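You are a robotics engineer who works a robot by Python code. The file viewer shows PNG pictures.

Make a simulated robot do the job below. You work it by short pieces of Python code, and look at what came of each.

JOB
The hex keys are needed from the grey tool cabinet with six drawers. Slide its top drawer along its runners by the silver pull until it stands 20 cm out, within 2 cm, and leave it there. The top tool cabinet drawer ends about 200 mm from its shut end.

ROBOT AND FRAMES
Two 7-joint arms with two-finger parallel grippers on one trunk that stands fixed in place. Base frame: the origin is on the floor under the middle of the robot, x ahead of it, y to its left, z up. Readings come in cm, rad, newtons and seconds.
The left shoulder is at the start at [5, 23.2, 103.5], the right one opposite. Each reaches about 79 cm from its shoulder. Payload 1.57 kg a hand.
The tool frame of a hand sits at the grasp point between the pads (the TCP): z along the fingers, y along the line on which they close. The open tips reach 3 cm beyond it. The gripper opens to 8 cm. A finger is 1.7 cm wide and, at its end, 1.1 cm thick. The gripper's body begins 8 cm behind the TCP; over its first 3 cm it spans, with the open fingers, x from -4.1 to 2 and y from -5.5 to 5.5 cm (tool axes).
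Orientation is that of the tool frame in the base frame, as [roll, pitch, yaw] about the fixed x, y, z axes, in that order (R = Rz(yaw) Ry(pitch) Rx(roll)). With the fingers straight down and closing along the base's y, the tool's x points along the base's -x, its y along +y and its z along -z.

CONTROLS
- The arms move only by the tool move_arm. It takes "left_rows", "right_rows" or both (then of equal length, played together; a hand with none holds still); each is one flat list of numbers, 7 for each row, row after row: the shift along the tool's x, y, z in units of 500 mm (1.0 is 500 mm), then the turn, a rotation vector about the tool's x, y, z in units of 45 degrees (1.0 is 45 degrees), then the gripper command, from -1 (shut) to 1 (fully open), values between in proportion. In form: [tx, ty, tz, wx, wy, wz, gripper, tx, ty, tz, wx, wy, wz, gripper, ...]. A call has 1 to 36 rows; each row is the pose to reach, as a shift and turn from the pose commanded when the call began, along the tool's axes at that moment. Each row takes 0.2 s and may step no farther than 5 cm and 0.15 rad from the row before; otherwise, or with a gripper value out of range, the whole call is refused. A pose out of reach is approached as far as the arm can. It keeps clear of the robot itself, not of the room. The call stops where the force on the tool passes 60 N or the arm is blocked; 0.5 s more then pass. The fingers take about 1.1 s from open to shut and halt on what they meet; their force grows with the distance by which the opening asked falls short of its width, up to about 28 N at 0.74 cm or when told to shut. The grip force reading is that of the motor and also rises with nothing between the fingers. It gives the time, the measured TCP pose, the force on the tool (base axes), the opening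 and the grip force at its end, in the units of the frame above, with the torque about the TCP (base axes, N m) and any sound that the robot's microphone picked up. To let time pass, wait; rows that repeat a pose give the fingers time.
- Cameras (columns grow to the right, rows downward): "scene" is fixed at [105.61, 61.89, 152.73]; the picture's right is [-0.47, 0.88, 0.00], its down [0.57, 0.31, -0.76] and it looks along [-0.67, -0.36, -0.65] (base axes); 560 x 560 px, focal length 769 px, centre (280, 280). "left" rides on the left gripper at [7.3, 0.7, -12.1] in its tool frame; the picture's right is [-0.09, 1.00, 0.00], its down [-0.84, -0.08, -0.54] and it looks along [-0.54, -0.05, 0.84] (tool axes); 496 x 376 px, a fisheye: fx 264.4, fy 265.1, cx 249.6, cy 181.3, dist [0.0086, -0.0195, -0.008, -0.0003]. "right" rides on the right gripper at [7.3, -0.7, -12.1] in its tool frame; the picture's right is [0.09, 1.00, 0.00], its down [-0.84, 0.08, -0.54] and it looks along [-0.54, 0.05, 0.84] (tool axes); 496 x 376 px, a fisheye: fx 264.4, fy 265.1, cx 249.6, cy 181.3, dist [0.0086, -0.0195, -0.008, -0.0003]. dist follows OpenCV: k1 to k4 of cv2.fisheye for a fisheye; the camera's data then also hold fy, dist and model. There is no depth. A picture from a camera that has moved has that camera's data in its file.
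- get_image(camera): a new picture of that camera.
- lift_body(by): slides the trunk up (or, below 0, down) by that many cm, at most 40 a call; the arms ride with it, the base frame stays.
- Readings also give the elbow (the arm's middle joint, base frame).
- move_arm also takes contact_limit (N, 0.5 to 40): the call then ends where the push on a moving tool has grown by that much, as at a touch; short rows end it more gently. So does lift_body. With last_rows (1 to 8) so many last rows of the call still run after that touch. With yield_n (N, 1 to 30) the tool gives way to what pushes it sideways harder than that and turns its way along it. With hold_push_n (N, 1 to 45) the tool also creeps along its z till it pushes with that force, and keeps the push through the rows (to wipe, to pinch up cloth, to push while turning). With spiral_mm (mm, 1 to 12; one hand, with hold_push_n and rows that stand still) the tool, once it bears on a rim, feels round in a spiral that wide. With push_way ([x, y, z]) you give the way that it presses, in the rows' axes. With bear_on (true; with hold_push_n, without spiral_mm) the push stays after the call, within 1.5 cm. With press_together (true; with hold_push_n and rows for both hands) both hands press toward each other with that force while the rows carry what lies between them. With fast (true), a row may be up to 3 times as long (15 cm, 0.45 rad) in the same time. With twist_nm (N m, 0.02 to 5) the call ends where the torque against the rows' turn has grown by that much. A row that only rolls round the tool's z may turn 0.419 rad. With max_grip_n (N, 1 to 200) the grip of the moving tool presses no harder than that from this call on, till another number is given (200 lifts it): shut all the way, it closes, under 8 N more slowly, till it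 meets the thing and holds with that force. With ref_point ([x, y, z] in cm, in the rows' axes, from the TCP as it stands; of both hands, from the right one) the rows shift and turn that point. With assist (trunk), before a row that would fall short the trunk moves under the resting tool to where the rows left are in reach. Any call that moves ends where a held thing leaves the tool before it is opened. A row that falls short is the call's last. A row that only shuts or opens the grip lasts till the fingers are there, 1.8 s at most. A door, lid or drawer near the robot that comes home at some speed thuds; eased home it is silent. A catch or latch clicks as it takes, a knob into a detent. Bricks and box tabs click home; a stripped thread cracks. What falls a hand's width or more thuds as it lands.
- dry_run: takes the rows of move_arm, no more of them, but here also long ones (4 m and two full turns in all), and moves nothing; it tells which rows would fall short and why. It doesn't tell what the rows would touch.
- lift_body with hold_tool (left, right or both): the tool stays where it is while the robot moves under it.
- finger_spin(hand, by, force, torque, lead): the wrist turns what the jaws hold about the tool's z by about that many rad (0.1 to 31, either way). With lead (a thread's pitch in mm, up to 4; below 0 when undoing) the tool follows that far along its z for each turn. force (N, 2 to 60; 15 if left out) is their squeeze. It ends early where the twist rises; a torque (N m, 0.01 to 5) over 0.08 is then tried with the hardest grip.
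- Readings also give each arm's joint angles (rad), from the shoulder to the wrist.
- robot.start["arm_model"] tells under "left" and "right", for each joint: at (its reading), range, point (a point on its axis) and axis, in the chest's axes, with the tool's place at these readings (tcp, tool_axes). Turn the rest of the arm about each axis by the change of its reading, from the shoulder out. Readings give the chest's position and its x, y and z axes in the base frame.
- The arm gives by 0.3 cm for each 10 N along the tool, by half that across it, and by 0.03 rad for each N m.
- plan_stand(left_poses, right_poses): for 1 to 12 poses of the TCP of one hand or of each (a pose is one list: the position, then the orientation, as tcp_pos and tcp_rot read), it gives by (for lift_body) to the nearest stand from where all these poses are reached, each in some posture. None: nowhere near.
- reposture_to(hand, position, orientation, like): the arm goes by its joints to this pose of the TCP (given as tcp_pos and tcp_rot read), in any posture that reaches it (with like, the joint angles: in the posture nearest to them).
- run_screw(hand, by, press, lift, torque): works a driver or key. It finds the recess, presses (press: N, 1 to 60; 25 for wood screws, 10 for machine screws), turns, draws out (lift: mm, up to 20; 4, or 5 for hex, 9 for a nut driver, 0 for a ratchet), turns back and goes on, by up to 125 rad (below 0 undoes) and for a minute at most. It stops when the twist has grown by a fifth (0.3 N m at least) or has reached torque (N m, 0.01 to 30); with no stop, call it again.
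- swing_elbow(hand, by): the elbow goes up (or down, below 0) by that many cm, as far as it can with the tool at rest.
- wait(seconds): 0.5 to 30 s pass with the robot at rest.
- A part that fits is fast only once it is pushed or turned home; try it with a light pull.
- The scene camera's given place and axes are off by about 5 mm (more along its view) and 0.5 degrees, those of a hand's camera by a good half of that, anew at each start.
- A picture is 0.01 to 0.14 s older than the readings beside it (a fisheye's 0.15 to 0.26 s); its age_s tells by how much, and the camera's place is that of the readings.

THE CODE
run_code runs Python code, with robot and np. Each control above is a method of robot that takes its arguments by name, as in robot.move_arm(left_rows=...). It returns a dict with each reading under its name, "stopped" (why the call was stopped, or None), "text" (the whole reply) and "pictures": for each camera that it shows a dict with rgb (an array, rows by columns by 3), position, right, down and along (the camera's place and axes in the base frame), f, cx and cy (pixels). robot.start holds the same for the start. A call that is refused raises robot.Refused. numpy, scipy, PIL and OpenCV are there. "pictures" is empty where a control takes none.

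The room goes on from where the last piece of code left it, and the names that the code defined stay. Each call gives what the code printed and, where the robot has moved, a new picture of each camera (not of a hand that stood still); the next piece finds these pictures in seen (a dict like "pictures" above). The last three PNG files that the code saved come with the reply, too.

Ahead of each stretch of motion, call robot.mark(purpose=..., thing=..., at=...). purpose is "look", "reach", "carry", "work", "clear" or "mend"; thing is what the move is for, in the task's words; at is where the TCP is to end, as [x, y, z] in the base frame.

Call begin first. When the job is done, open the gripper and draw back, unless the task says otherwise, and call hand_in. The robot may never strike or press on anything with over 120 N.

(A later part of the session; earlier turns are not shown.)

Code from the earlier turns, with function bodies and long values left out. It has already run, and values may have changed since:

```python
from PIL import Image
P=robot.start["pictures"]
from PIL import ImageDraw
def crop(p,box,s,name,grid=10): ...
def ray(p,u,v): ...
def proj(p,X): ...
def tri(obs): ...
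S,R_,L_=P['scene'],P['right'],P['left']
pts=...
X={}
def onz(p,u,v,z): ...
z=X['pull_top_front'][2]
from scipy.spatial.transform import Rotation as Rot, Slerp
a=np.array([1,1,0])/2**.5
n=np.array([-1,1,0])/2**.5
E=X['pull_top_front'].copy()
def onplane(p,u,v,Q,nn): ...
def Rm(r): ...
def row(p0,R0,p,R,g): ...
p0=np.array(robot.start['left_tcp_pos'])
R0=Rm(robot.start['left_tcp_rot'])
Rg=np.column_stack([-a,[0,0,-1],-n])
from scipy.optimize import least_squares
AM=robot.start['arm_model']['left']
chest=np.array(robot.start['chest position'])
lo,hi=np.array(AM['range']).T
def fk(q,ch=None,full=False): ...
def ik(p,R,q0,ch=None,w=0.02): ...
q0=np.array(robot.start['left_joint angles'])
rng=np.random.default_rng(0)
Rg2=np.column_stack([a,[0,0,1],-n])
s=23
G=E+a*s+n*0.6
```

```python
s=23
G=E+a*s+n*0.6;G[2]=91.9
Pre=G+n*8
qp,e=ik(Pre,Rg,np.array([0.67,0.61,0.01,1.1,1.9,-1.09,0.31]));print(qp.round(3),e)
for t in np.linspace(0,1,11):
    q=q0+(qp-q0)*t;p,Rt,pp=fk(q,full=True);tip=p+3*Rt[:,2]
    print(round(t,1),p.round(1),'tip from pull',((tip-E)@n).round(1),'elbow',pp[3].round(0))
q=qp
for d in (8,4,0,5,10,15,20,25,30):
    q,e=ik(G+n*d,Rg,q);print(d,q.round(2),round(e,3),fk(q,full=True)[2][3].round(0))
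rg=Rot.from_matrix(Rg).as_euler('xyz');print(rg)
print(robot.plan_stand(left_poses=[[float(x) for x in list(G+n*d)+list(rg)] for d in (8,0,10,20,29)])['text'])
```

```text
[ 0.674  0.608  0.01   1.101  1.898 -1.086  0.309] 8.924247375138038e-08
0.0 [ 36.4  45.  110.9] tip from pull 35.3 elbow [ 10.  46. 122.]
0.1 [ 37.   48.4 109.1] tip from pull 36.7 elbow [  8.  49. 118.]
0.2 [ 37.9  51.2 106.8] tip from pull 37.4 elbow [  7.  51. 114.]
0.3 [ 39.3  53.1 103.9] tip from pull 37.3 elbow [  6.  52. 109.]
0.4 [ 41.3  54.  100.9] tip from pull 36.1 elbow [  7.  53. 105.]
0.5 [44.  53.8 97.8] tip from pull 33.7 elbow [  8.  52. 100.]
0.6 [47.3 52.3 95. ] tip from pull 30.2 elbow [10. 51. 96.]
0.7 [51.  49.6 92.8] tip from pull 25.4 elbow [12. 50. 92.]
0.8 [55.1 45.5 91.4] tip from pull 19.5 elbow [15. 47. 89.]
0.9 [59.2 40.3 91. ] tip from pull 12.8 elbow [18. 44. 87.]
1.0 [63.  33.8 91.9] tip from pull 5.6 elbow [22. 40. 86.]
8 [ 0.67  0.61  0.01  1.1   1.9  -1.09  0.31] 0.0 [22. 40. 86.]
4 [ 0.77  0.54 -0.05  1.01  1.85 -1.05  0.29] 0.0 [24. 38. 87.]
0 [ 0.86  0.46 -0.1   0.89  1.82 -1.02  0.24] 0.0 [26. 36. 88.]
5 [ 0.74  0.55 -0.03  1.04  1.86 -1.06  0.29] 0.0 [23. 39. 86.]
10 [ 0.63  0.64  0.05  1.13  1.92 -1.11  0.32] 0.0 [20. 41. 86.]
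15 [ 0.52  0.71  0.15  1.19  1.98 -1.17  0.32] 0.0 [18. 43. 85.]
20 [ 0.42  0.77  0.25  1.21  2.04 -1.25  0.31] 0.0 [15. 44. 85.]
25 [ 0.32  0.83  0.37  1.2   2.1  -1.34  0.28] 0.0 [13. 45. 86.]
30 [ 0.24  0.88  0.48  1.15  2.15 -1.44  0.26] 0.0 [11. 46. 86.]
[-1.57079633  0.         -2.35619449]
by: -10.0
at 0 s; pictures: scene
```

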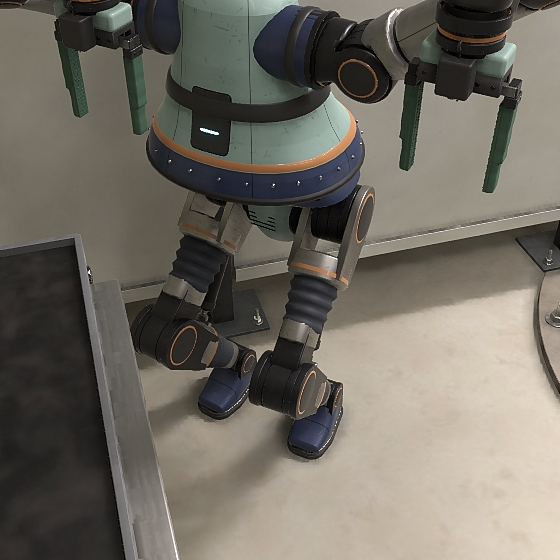

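```python
for s_ in (17,19,21,23):
    G_=E+a*s_+n*0.6;G_[2]=91.9
    print(s_,[robot.plan_stand(left_poses=[[float(x) for x in list(G_+n*d)+list(rg)]])['text'] for d in (8,0,10,20,29)])
```

```text
17 ['by: 0.0', 'by: -10.0', 'by: 0.0', 'by: 0.0', 'by: 0.0']
19 ['by: -10.0', 'by: -10.0', 'by: -10.0', 'by: 0.0', 'by: 0.0']
21 ['by: -10.0', 'by: -10.0', 'by: -10.0', 'by: -10.0', 'by: -10.0']
23 ['by: -10.0', 'by: -10.0', 'by: -10.0', 'by: -10.0', 'by: -10.0']
at 0 s; pictures: scene
```

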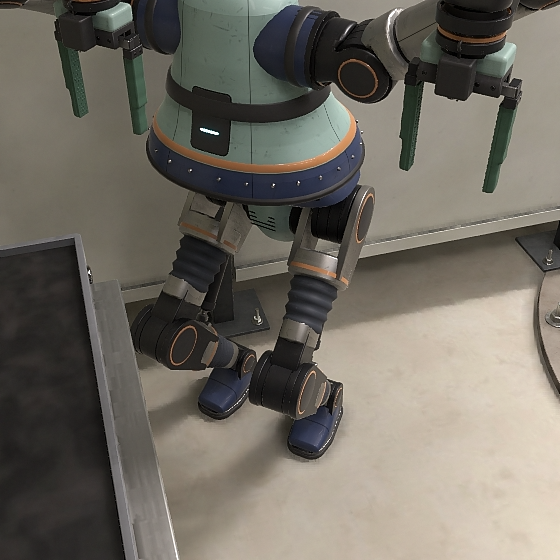

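```python
for j4 in (0.04,0.2,0.4,0.6,0.89,1.1,1.21,1.4):
    q=qp.copy();q[3]=j4;pp=fk(q,full=True)[2];print(j4,np.linalg.norm(pp[5]-pp[1]).round(1))
for s_ in (23,25,27,29,31):
    G_=E+a*s_+n*0.6;G_[2]=91.9
    print(s_,np.linalg.norm(G_+21*n-[4.9,23.2,103.6]).round(1),robot.plan_stand(left_poses=[[float(x) for x in list(G_)+list(rg)]])['text'])
```

```text
0.04 58.0
0.2 58.1
0.4 57.6
0.6 56.5
0.89 54.0
1.1 51.5
1.21 49.9
1.4 46.9
23 54.0 by: -10.0
25 55.8 by: -10.0
27 57.6 by: None
29 59.5 by: None
31 61.3 by: None
at 0 s; pictures: scene
```

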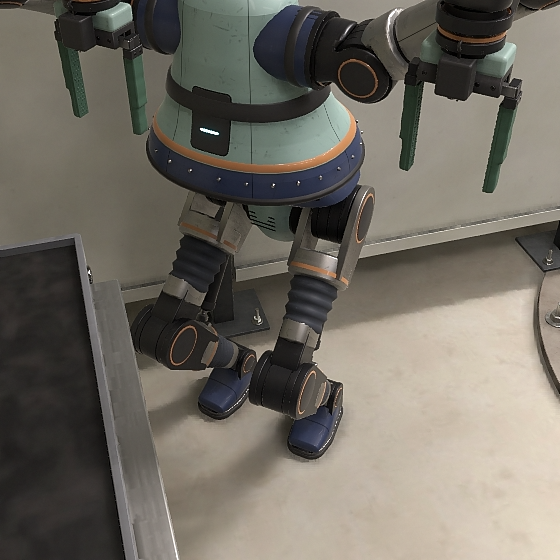

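```python
s=21
G=E+a*s+n*0.6;G[2]=91.9
Pre=G+n*7.5
qp,e=ik(Pre,Rg,np.array([0.67,0.66,-0.05,1.1,1.95,-1.05,0.31]));print(qp.round(3),e)
F=lambda v:[float(x) for x in v]
robot.mark(purpose="reach",thing="silver pull of the top drawer",at=F(G))
r=robot.reposture_to(hand="left",position=F(Pre),orientation=F(rg),like=F(qp))
print(Pre,r['text'])
```

```text
[ 0.603  0.645 -0.043  1.224  1.947 -0.995  0.352] 7.046455875076295e-06
[61.90969855 32.0588288  91.9       ] time: 3.2
left_tcp_pos: [61.91, 32.15, 91.86]
left_tcp_rot: [-1.568, -0.003, -2.357]
left_wrist_force: [0.5, -0.5, -0.3]
left_wrist_torque: [0.0, 0.01, 0.02]
left_grip_width: 8.01
left_gripper_force: 0.0
left_joint angles: [0.689, 0.89, -0.473, 1.227, 2.436, -0.784, 0.159]
left_elbow: [18.63, 45.44, 89.83]
right_tcp_pos: [40.91, 3.51, 108.73]
right_tcp_rot: [-3.142, -0.001, -3.141]
right_wrist_force: [-0.2, -0.6, 0.6]
right_wrist_torque: [0.02, 0.01, -0.01]
right_grip_width: 7.96
right_gripper_force: 0.1
right_joint angles: [2.028, -0.04, -1.274, 1.072, -1.269, 2.011, -1.89]
right_elbow: [31.04, -20.21, 116.75]
trunk travel left (down, up): [-20.4, 23.9]
chest position: [-0.1, 0.02, 103.52]
chest axes: [[1.0, -0.0001, 0.0001], [0.0001, 1.0, 0.0], [-0.0001, 0.0, 1.0]]
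at 3 s; pictures: scene, left
```

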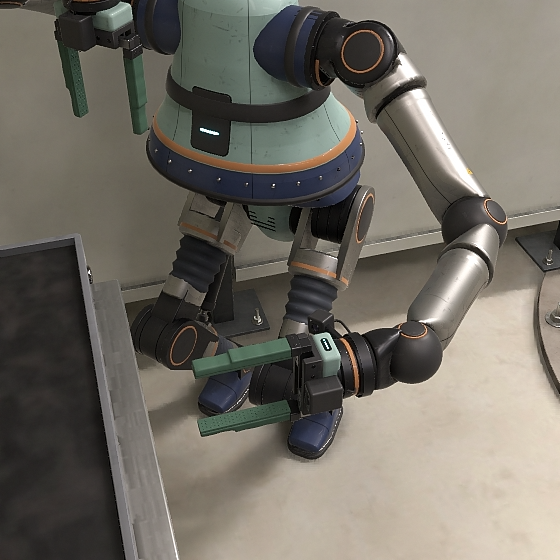

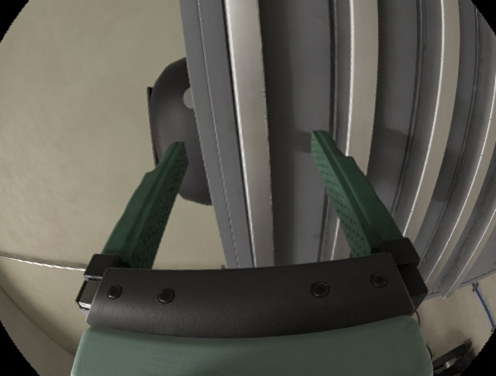

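```python
L1=seen['left'];S1=seen['scene']
def overlay(p,lines,name,s=3):
    im=Image.fromarray(p['rgb']);im=im.resize((im.width*s,im.height*s),Image.LANCZOS);d=ImageDraw.Draw(im)
    for pts_,c in lines:
        for Q in pts_:
            u,v=(proj(p,Q)+.5)*s;d.ellipse([u-2,v-2,u+2,v+2],fill=c)
    im.save(name)
ss=np.arange(0,57,1.5)
lines=[([E+a*t for t in ss],'red'),([X['pull_lip_bot']+a*t for t in ss],'blue'),([X['p2_top']+a*t for t in ss],'red'),([X['p2_lip']+a*t for t in ss],'blue'),([X['rim_out']+a*t for t in ss],'yellow')]
pc=np.array(r['left_tcp_pos']);Rc=Rm(r['left_tcp_rot'])
tips=[pc+Rc@[x,y,3] for x in(-.85,.85) for y in(-4,4,-5.1,5.1)]
overlay(L1,lines+[(tips,'magenta')],'a.png');overlay(S1,lines[:1]+[(tips,'magenta')],'b.png')
rows=[]
for q in (G+n*4,G,G+n*5,G+n*10,G+n*15,G+n*20,G+n*25,G+n*30): rows+=row(pc,Rc,q,Rg,0.3)
print(robot.dry_run(left_rows=F(rows))['text'])
g=L1['rgb'].astype(float).mean(2)
for v in (20,100,180,250): print(v,g[v,218:280].round().astype(int).tolist())
```

```text
every row is in reach
20 [89, 89, 88, 89, 83, 60, 34, 32, 80, 158, 214, 221, 192, 181, 177, 174, 170, 167, 165, 163, 159, 158, 157, 154, 153, 151, 150, 149, 147, 144, 144, 142, 140, 140, 138, 138, 136, 135, 135, 128, 113, 85, 37, 26, 31, 31, 32, 32, 35, 36, 38, 38, 39, 39, 38, 39, 40, 42, 42, 44, 44, 45]
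100 [95, 94, 95, 95, 93, 92, 91, 90, 90, 89, 87, 88, 89, 80, 59, 26, 46, 129, 209, 217, 174, 143, 133, 132, 131, 129, 128, 127, 126, 124, 124, 122, 120, 120, 118, 116, 115, 113, 113, 114, 112, 112, 112, 110, 111, 110, 110, 92, 44, 27, 29, 30, 31, 31, 34, 36, 36, 36, 38, 38, 37, 39]
180 [97, 97, 95, 96, 93, 107, 109, 98, 96, 96, 98, 98, 97, 96, 96, 94, 91, 91, 90, 89, 90, 91, 90, 73, 45, 54, 131, 188, 197, 143, 125, 122, 120, 119, 116, 114, 113, 112, 109, 107, 106, 106, 105, 104, 103, 102, 101, 99, 99, 97, 96, 94, 70, 44, 33, 34, 35, 35, 36, 37, 39, 39]
250 [131, 129, 130, 129, 126, 116, 97, 97, 95, 96, 97, 94, 95, 94, 93, 90, 81, 98, 106, 96, 94, 94, 93, 93, 93, 94, 94, 92, 92, 91, 91, 88, 65, 46, 94, 140, 134, 94, 85, 84, 85, 83, 83, 82, 81, 80, 79, 80, 79, 80, 79, 79, 78, 78, 74, 60, 40, 34, 35, 37, 36, 37]
at 3 s; pictures: scene, a.png, b.png
```

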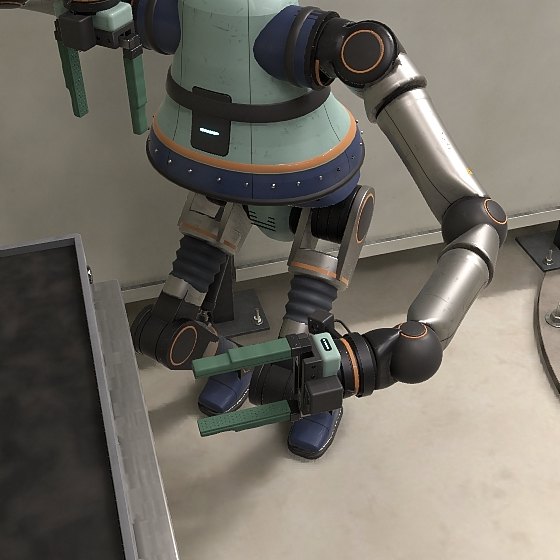

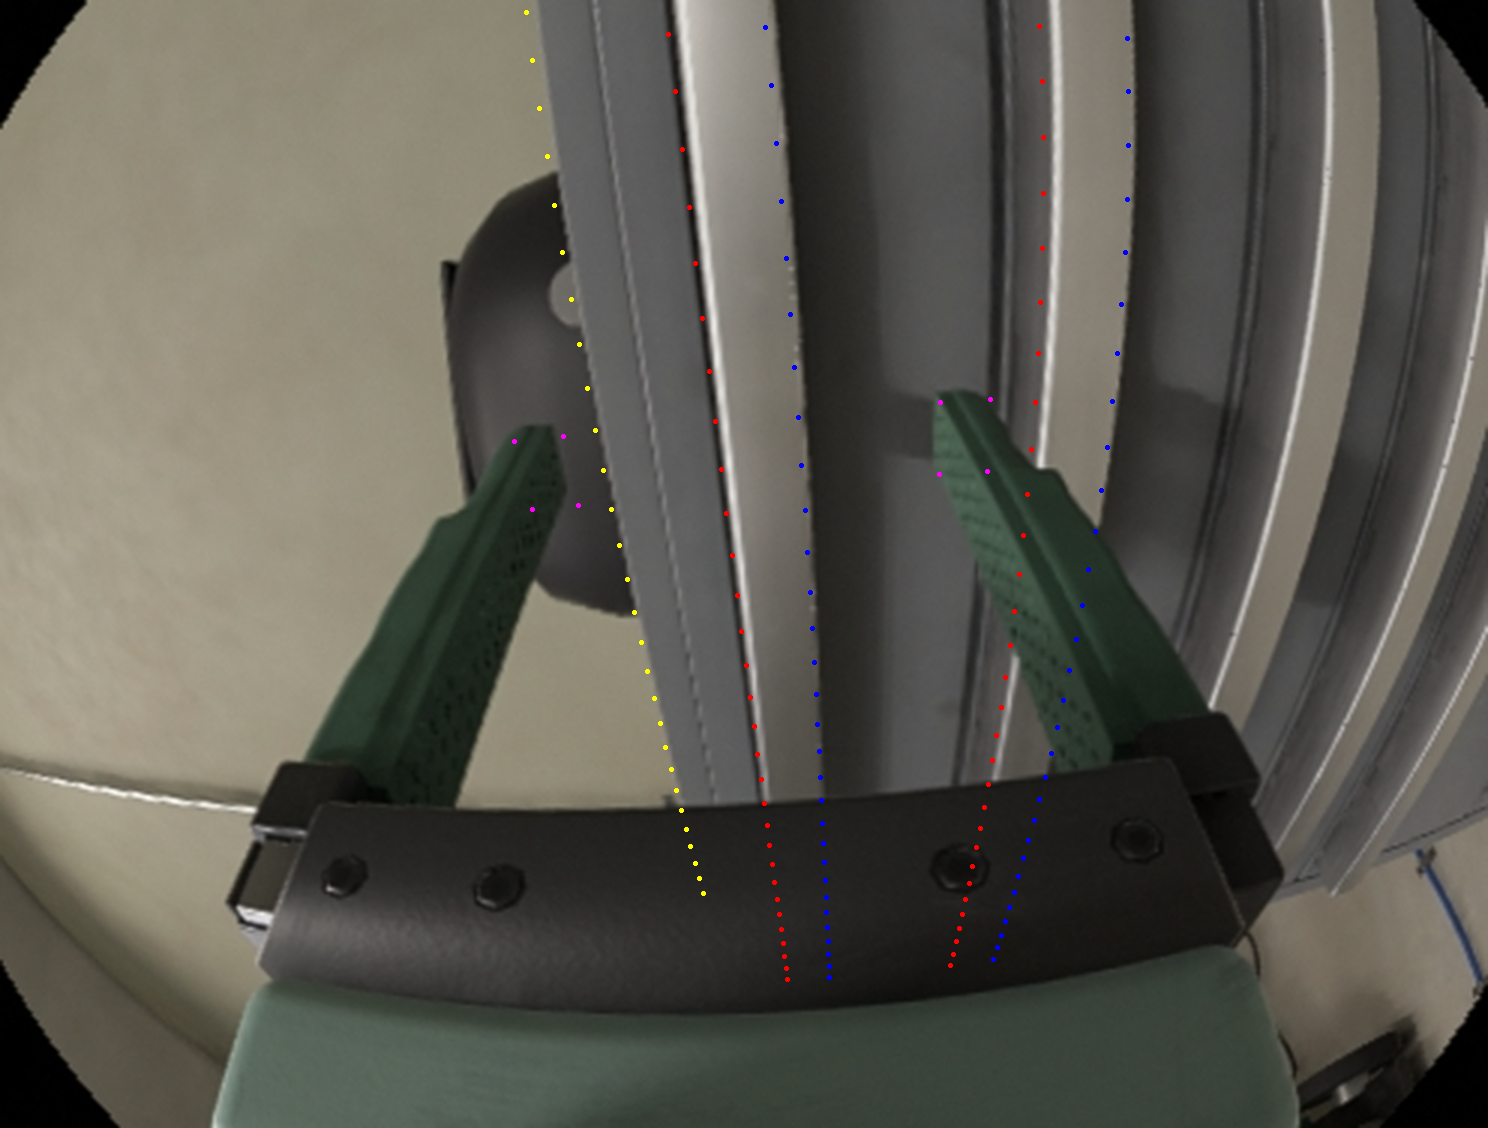

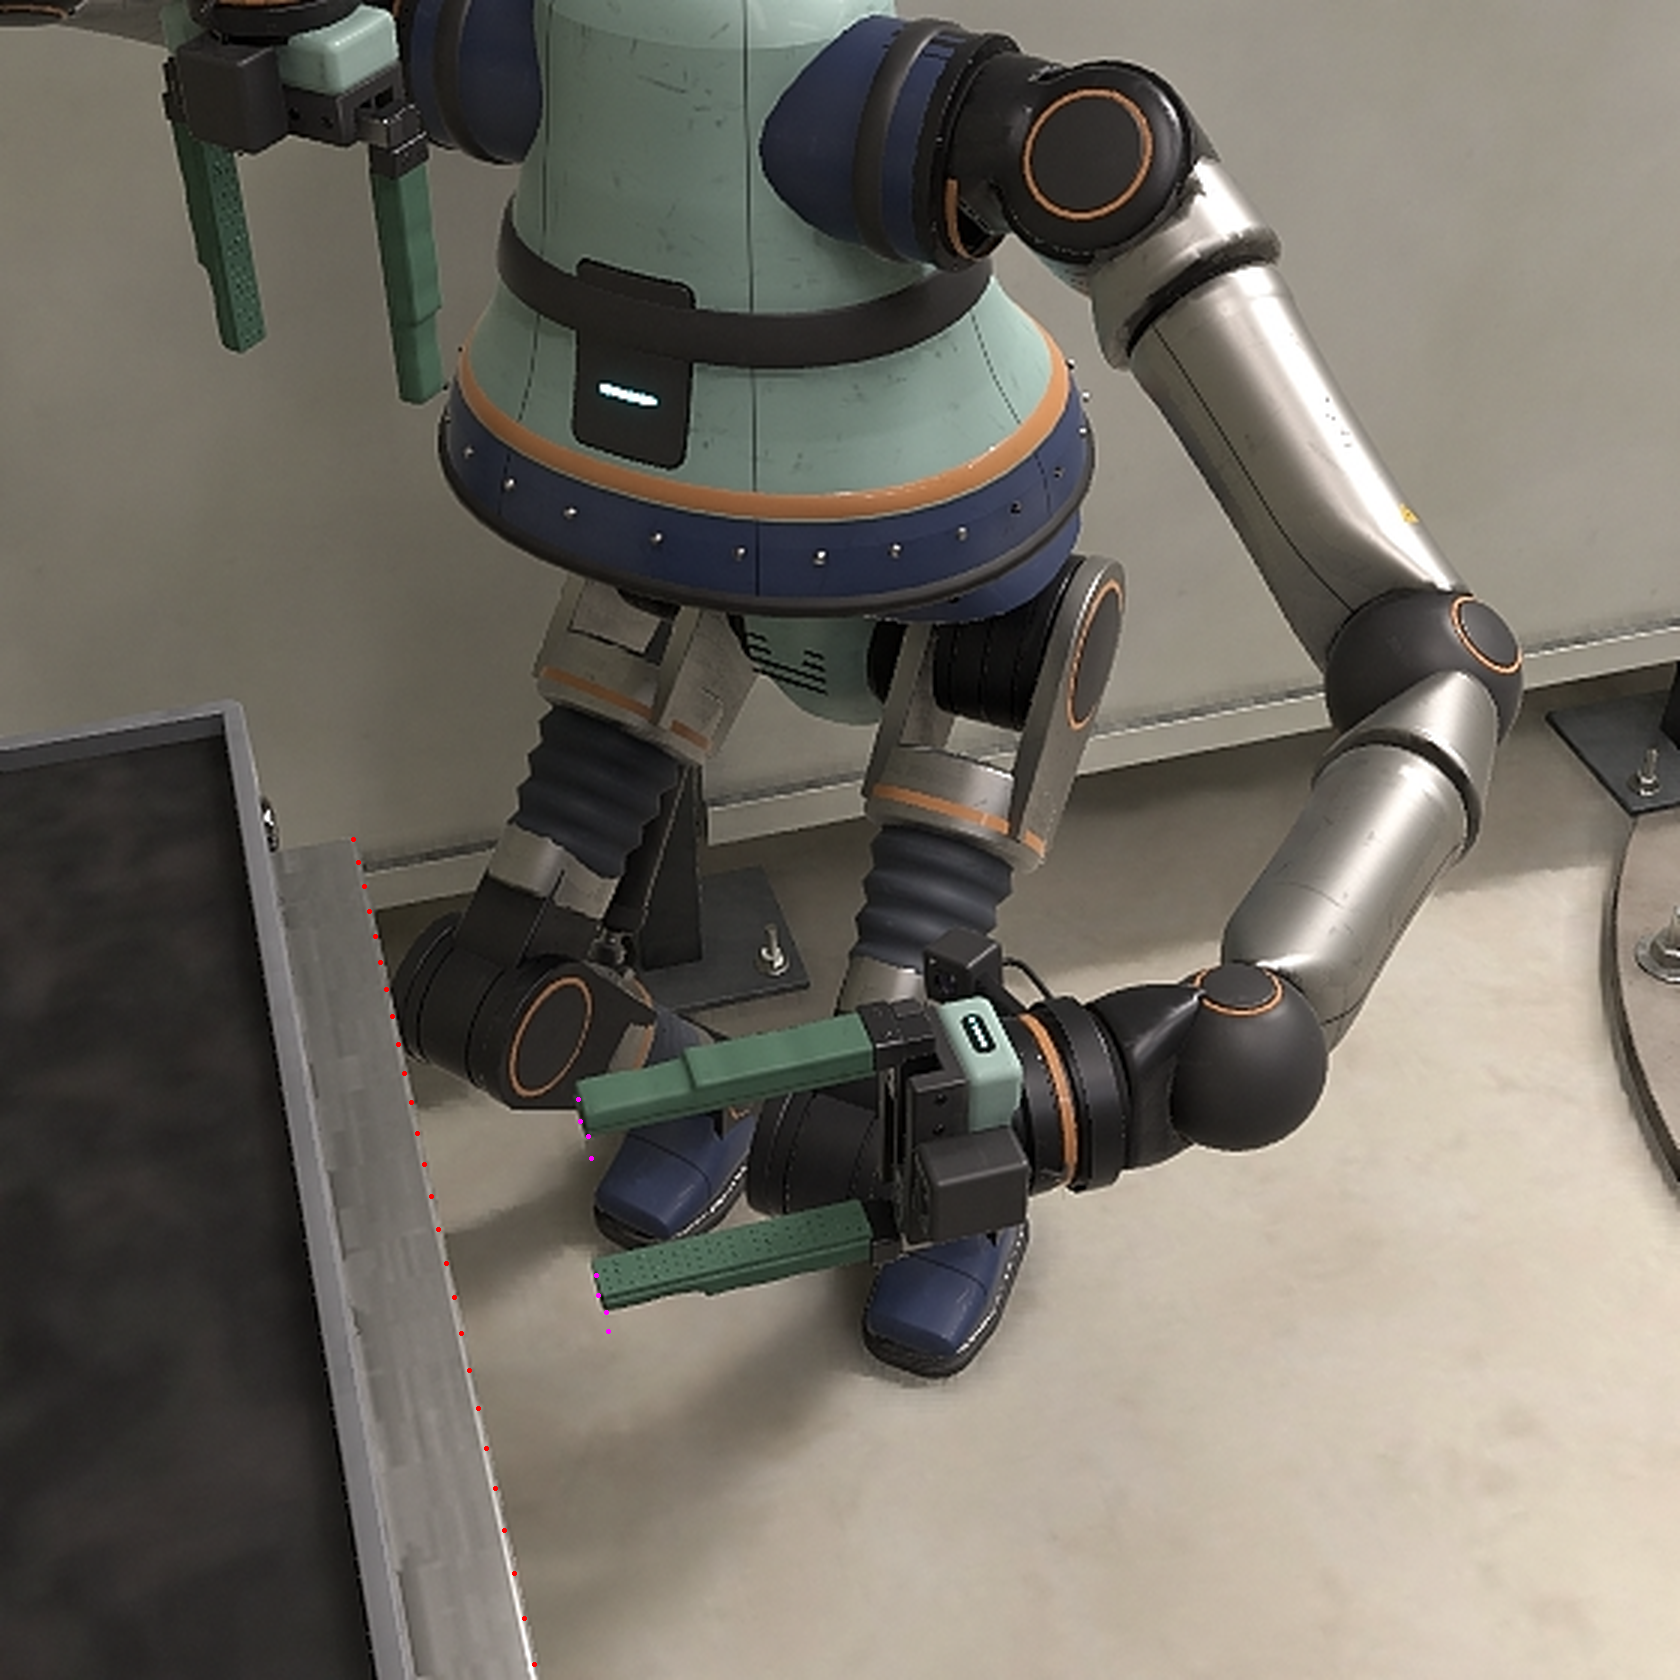

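```python
G=E+a*s+n*0.7;G[2]=91.52
Pc=Pre.copy()
def ease(N):
    t=np.arange(1,N+1)/N;return t*t*(3-2*t)
robot.mark(purpose="reach",thing="silver pull of the top drawer",at=F(G))
rows=[]
for i,t in enumerate(ease(7)): rows+=row(Pc,Rg,Pc+(G-Pc)*t,Rg,1-0.95*(i+1)/7)
rows+=row(Pc,Rg,G,Rg,-1)
r=robot.move_arm(left_rows=F(rows));print(G,r['text'])
```

```text
[67.14228873 26.82623862 91.52      ] time: 5.4
left_tcp_pos: [67.12, 26.88, 91.66]
left_tcp_rot: [-1.57, -0.003, -2.357]
left_wrist_force: [0.0, 0.3, 0.5]
left_wrist_torque: [0.17, 0.08, -0.07]
left_grip_width: 2.38
left_gripper_force: 28.2
left_joint angles: [0.862, 0.696, -0.565, 1.052, 2.32, -0.752, 0.168]
left_elbow: [23.92, 41.29, 89.39]
right_tcp_pos: [40.93, 3.51, 108.71]
right_tcp_rot: [-3.142, -0.001, -3.141]
right_wrist_force: [0.0, -0.5, -0.1]
right_wrist_torque: [0.01, 0.01, -0.02]
right_grip_width: 7.96
right_gripper_force: 0.0
right_joint angles: [2.028, -0.04, -1.274, 1.073, -1.269, 2.011, -1.89]
right_elbow: [31.04, -20.21, 116.75]
left joints allow a turn about the tool's z of: [3.316, -2.967]
trunk travel left (down, up): [-20.4, 23.9]
chest position: [-0.09, 0.01, 103.52]
chest axes: [[1.0, 0.0, 0.0], [0.0, 1.0, 0.0001], [0.0, -0.0001, 1.0]]
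at 5 s; pictures: scene, left
```

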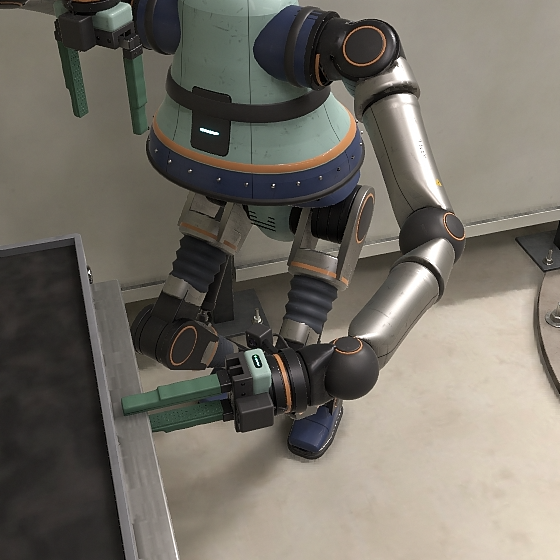

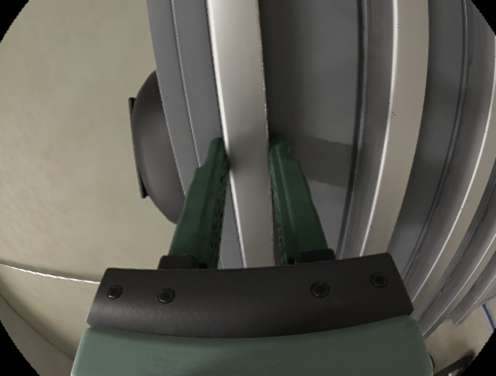

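```python
L2=seen['left'];S2=seen['scene'];pg=np.array(r['left_tcp_pos'])
T=G+n*20.1
robot.mark(purpose="work",thing="top drawer of the grey tool cabinet",at=F(T))
rows=[]
for t in ease(22): rows+=[0,0,-20.1*t/50,0,0,0,-1]
r=robot.move_arm(left_rows=F(rows),yield_n=10);print(r['text'])
d=np.array(r['left_tcp_pos'])-pg;print(d@n,d@a,d[2])
```

```text
time: 10.2
left_tcp_pos: [52.91, 40.91, 91.66]
left_tcp_rot: [-1.567, 0.0, -2.351]
left_wrist_force: [3.3, -1.1, 0.1]
left_wrist_torque: [-0.05, -0.06, 0.07]
left_grip_width: 2.38
left_gripper_force: 28.1
left_joint angles: [0.243, 1.098, -0.086, 1.34, 2.616, -0.948, 0.07]
left_elbow: [9.94, 49.27, 90.9]
right_tcp_pos: [40.96, 3.5, 108.7]
right_tcp_rot: [-3.142, -0.001, -3.141]
right_wrist_force: [-0.3, 0.1, 0.3]
right_wrist_torque: [-0.01, -0.02, 0.0]
right_grip_width: 7.96
right_gripper_force: 0.0
right_joint angles: [2.028, -0.04, -1.274, 1.073, -1.269, 2.011, -1.89]
right_elbow: [31.04, -20.21, 116.75]
left joints allow a turn about the tool's z of: [3.316, -2.967]
trunk travel left (down, up): [-20.4, 23.9]
chest position: [-0.07, 0.01, 103.52]
chest axes: [[1.0, 0.0, -0.0003], [0.0, 1.0, 0.0001], [0.0003, -0.0001, 1.0]]
19.968695500708105 -0.12727922061358513 0.0
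at 10 s; pictures: scene, left
```

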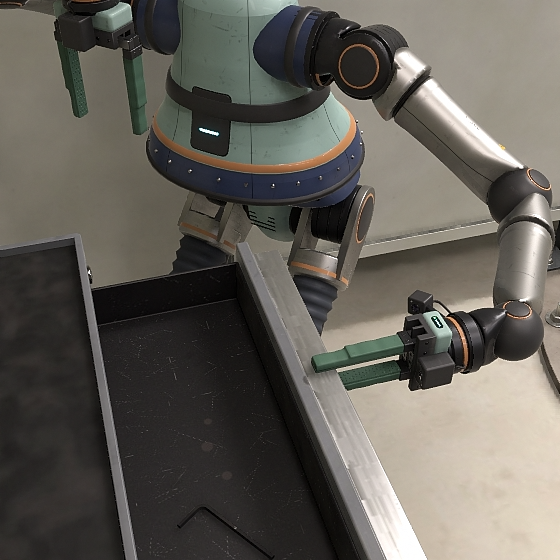

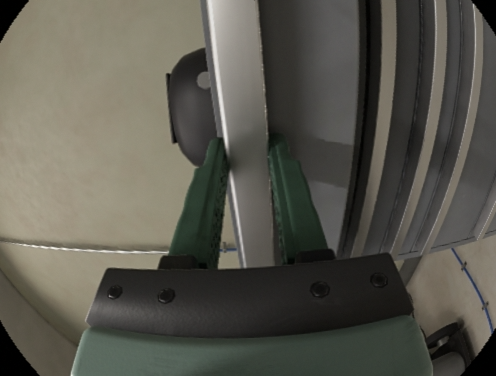

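```python
S3=seen['scene']
overlay(S3,[([E+a*t+n*20 for t in ss],'red'),([E+a*t+n*18 for t in ss],'yellow'),([E+a*t+n*22 for t in ss],'yellow'),([X['rim_out']+a*t for t in ss],'cyan')],'a.png',2)
rows=[0,0,0,0,0,0,0.1]
for i,t in enumerate(ease(6)): rows+=[0,0,-9*t/50,0,0,0,0.1+0.9*(i+1)/6]
print(robot.dry_run(left_rows=F(rows))['text'])
```

```text
every row is in reach
at 10 s; pictures: scene, a.png
```

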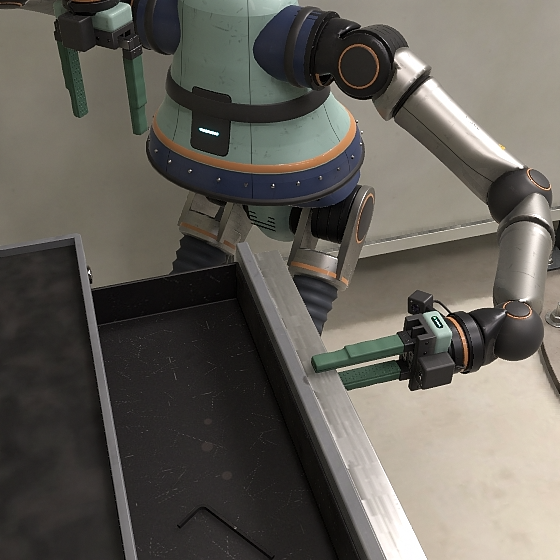

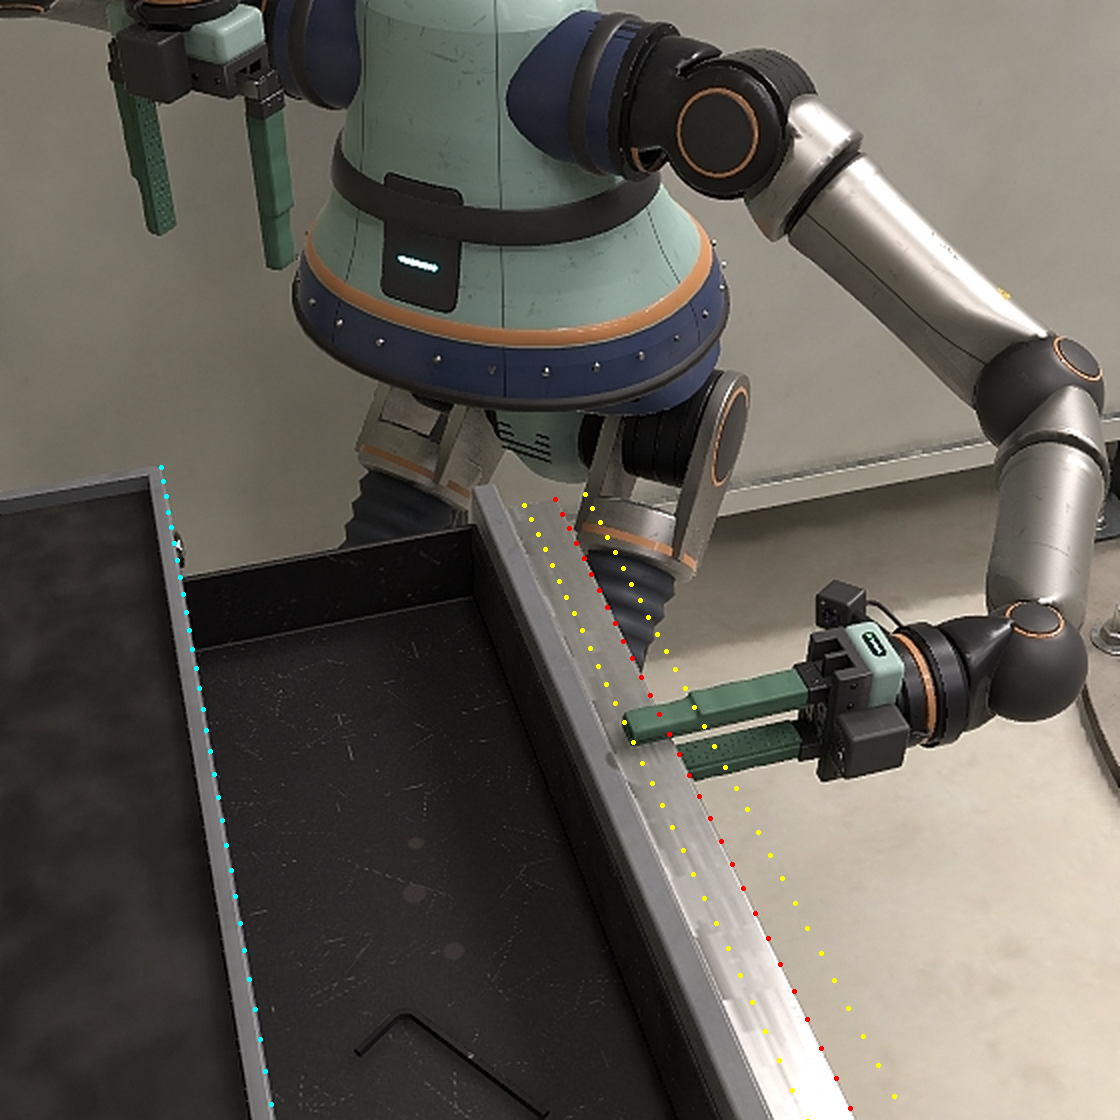

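```python
robot.mark(purpose="clear",thing="silver pull of the top drawer",at=F(np.array(r['left_tcp_pos'])+n*9))
r=robot.move_arm(left_rows=F(rows));print(r['text'])
S4=robot.get_image(camera="scene")['pictures']['scene']
overlay(S4,[([E+a*t+n*20 for t in ss],'red'),([E+a*t+n*18 for t in ss],'yellow'),([E+a*t+n*22 for t in ss],'yellow'),([X['rim_out']+a*t for t in ss],'cyan')],'a.png',2)
```

```text
time: 12.4
left_tcp_pos: [46.45, 47.42, 91.67]
left_tcp_rot: [-1.569, 0.002, -2.356]
left_wrist_force: [-0.2, 0.0, -1.2]
left_wrist_torque: [-0.01, 0.0, -0.02]
left_grip_width: 7.99
left_gripper_force: 0.0
left_joint angles: [-0.003, 1.004, 0.391, 1.29, 2.429, -1.237, 0.164]
left_elbow: [6.98, 48.55, 88.31]
right_tcp_pos: [40.93, 3.51, 108.72]
right_tcp_rot: [-3.142, -0.001, -3.141]
right_wrist_force: [-0.4, 0.2, 0.1]
right_wrist_torque: [0.02, 0.01, 0.0]
right_grip_width: 7.96
right_gripper_force: 0.0
right_joint angles: [2.026, -0.04, -1.274, 1.073, -1.269, 2.011, -1.89]
right_elbow: [31.04, -20.21, 116.75]
left joints allow a turn about the tool's z of: [3.316, -2.967]
trunk travel left (down, up): [-20.4, 23.9]
chest position: [-0.09, 0.02, 103.55]
chest axes: [[1.0, 0.0, 0.0], [0.0, 1.0, 0.0], [0.0, 0.0, 1.0]]
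at 12 s; pictures: scene, left, a.png
```

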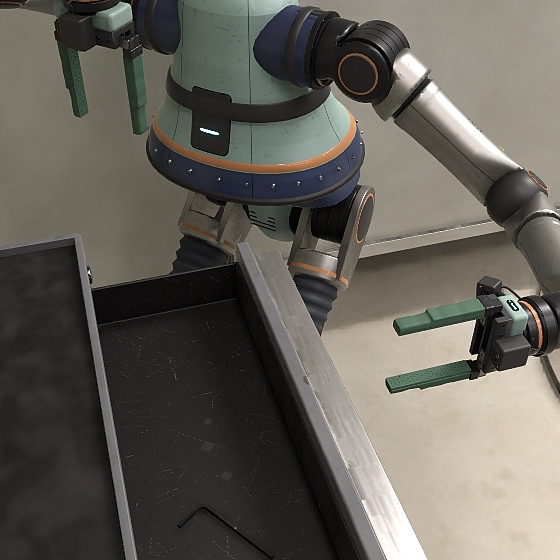

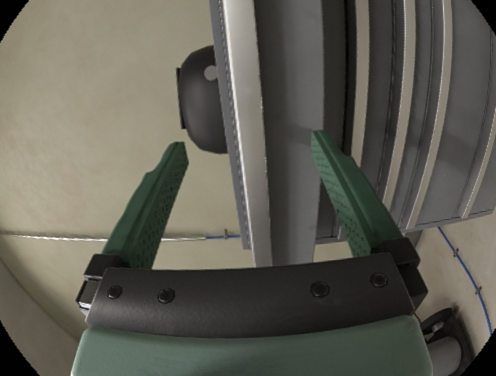

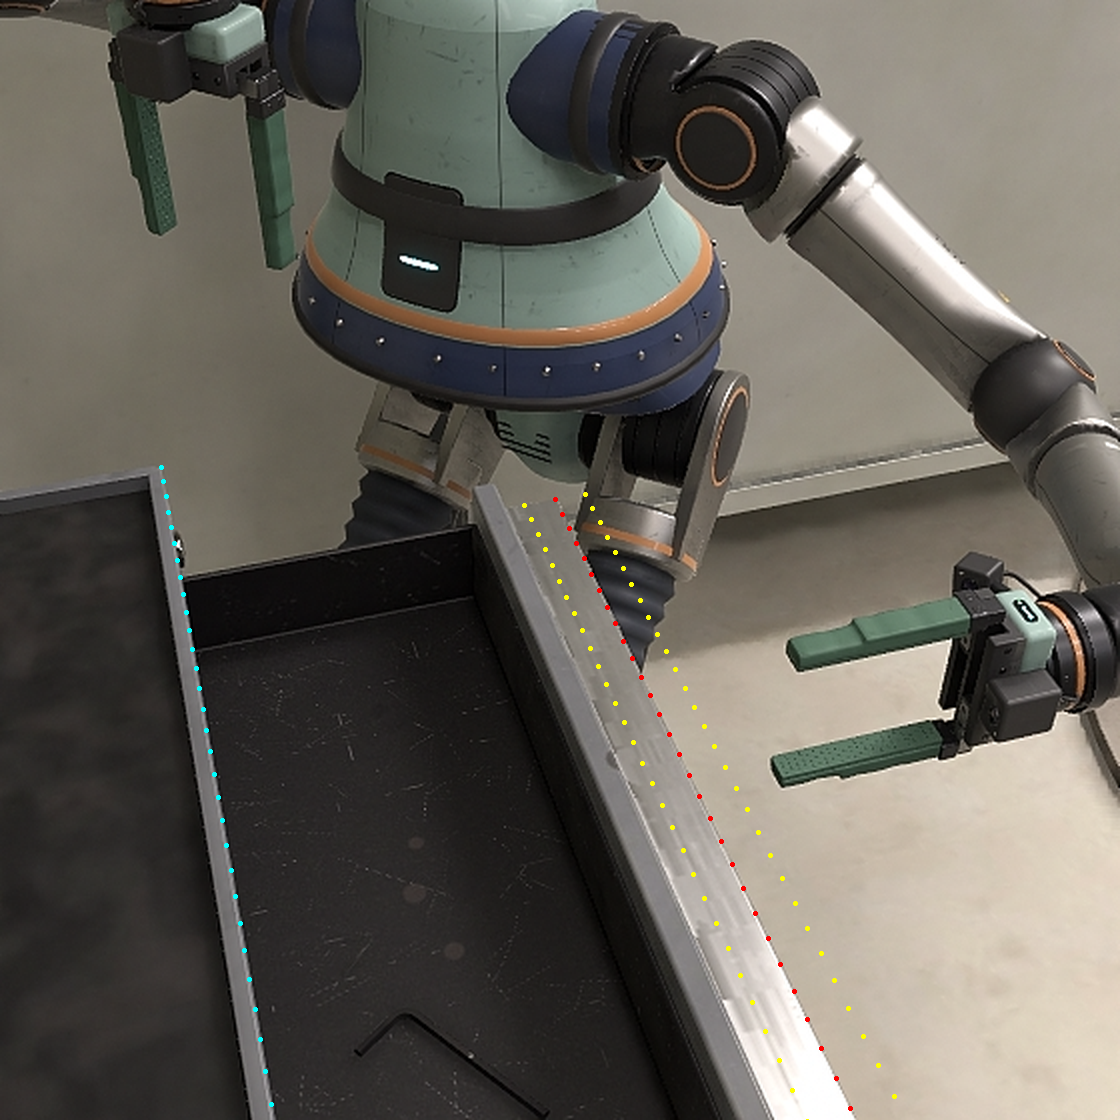

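Request:
hand_in()

```text
Handed in.
```

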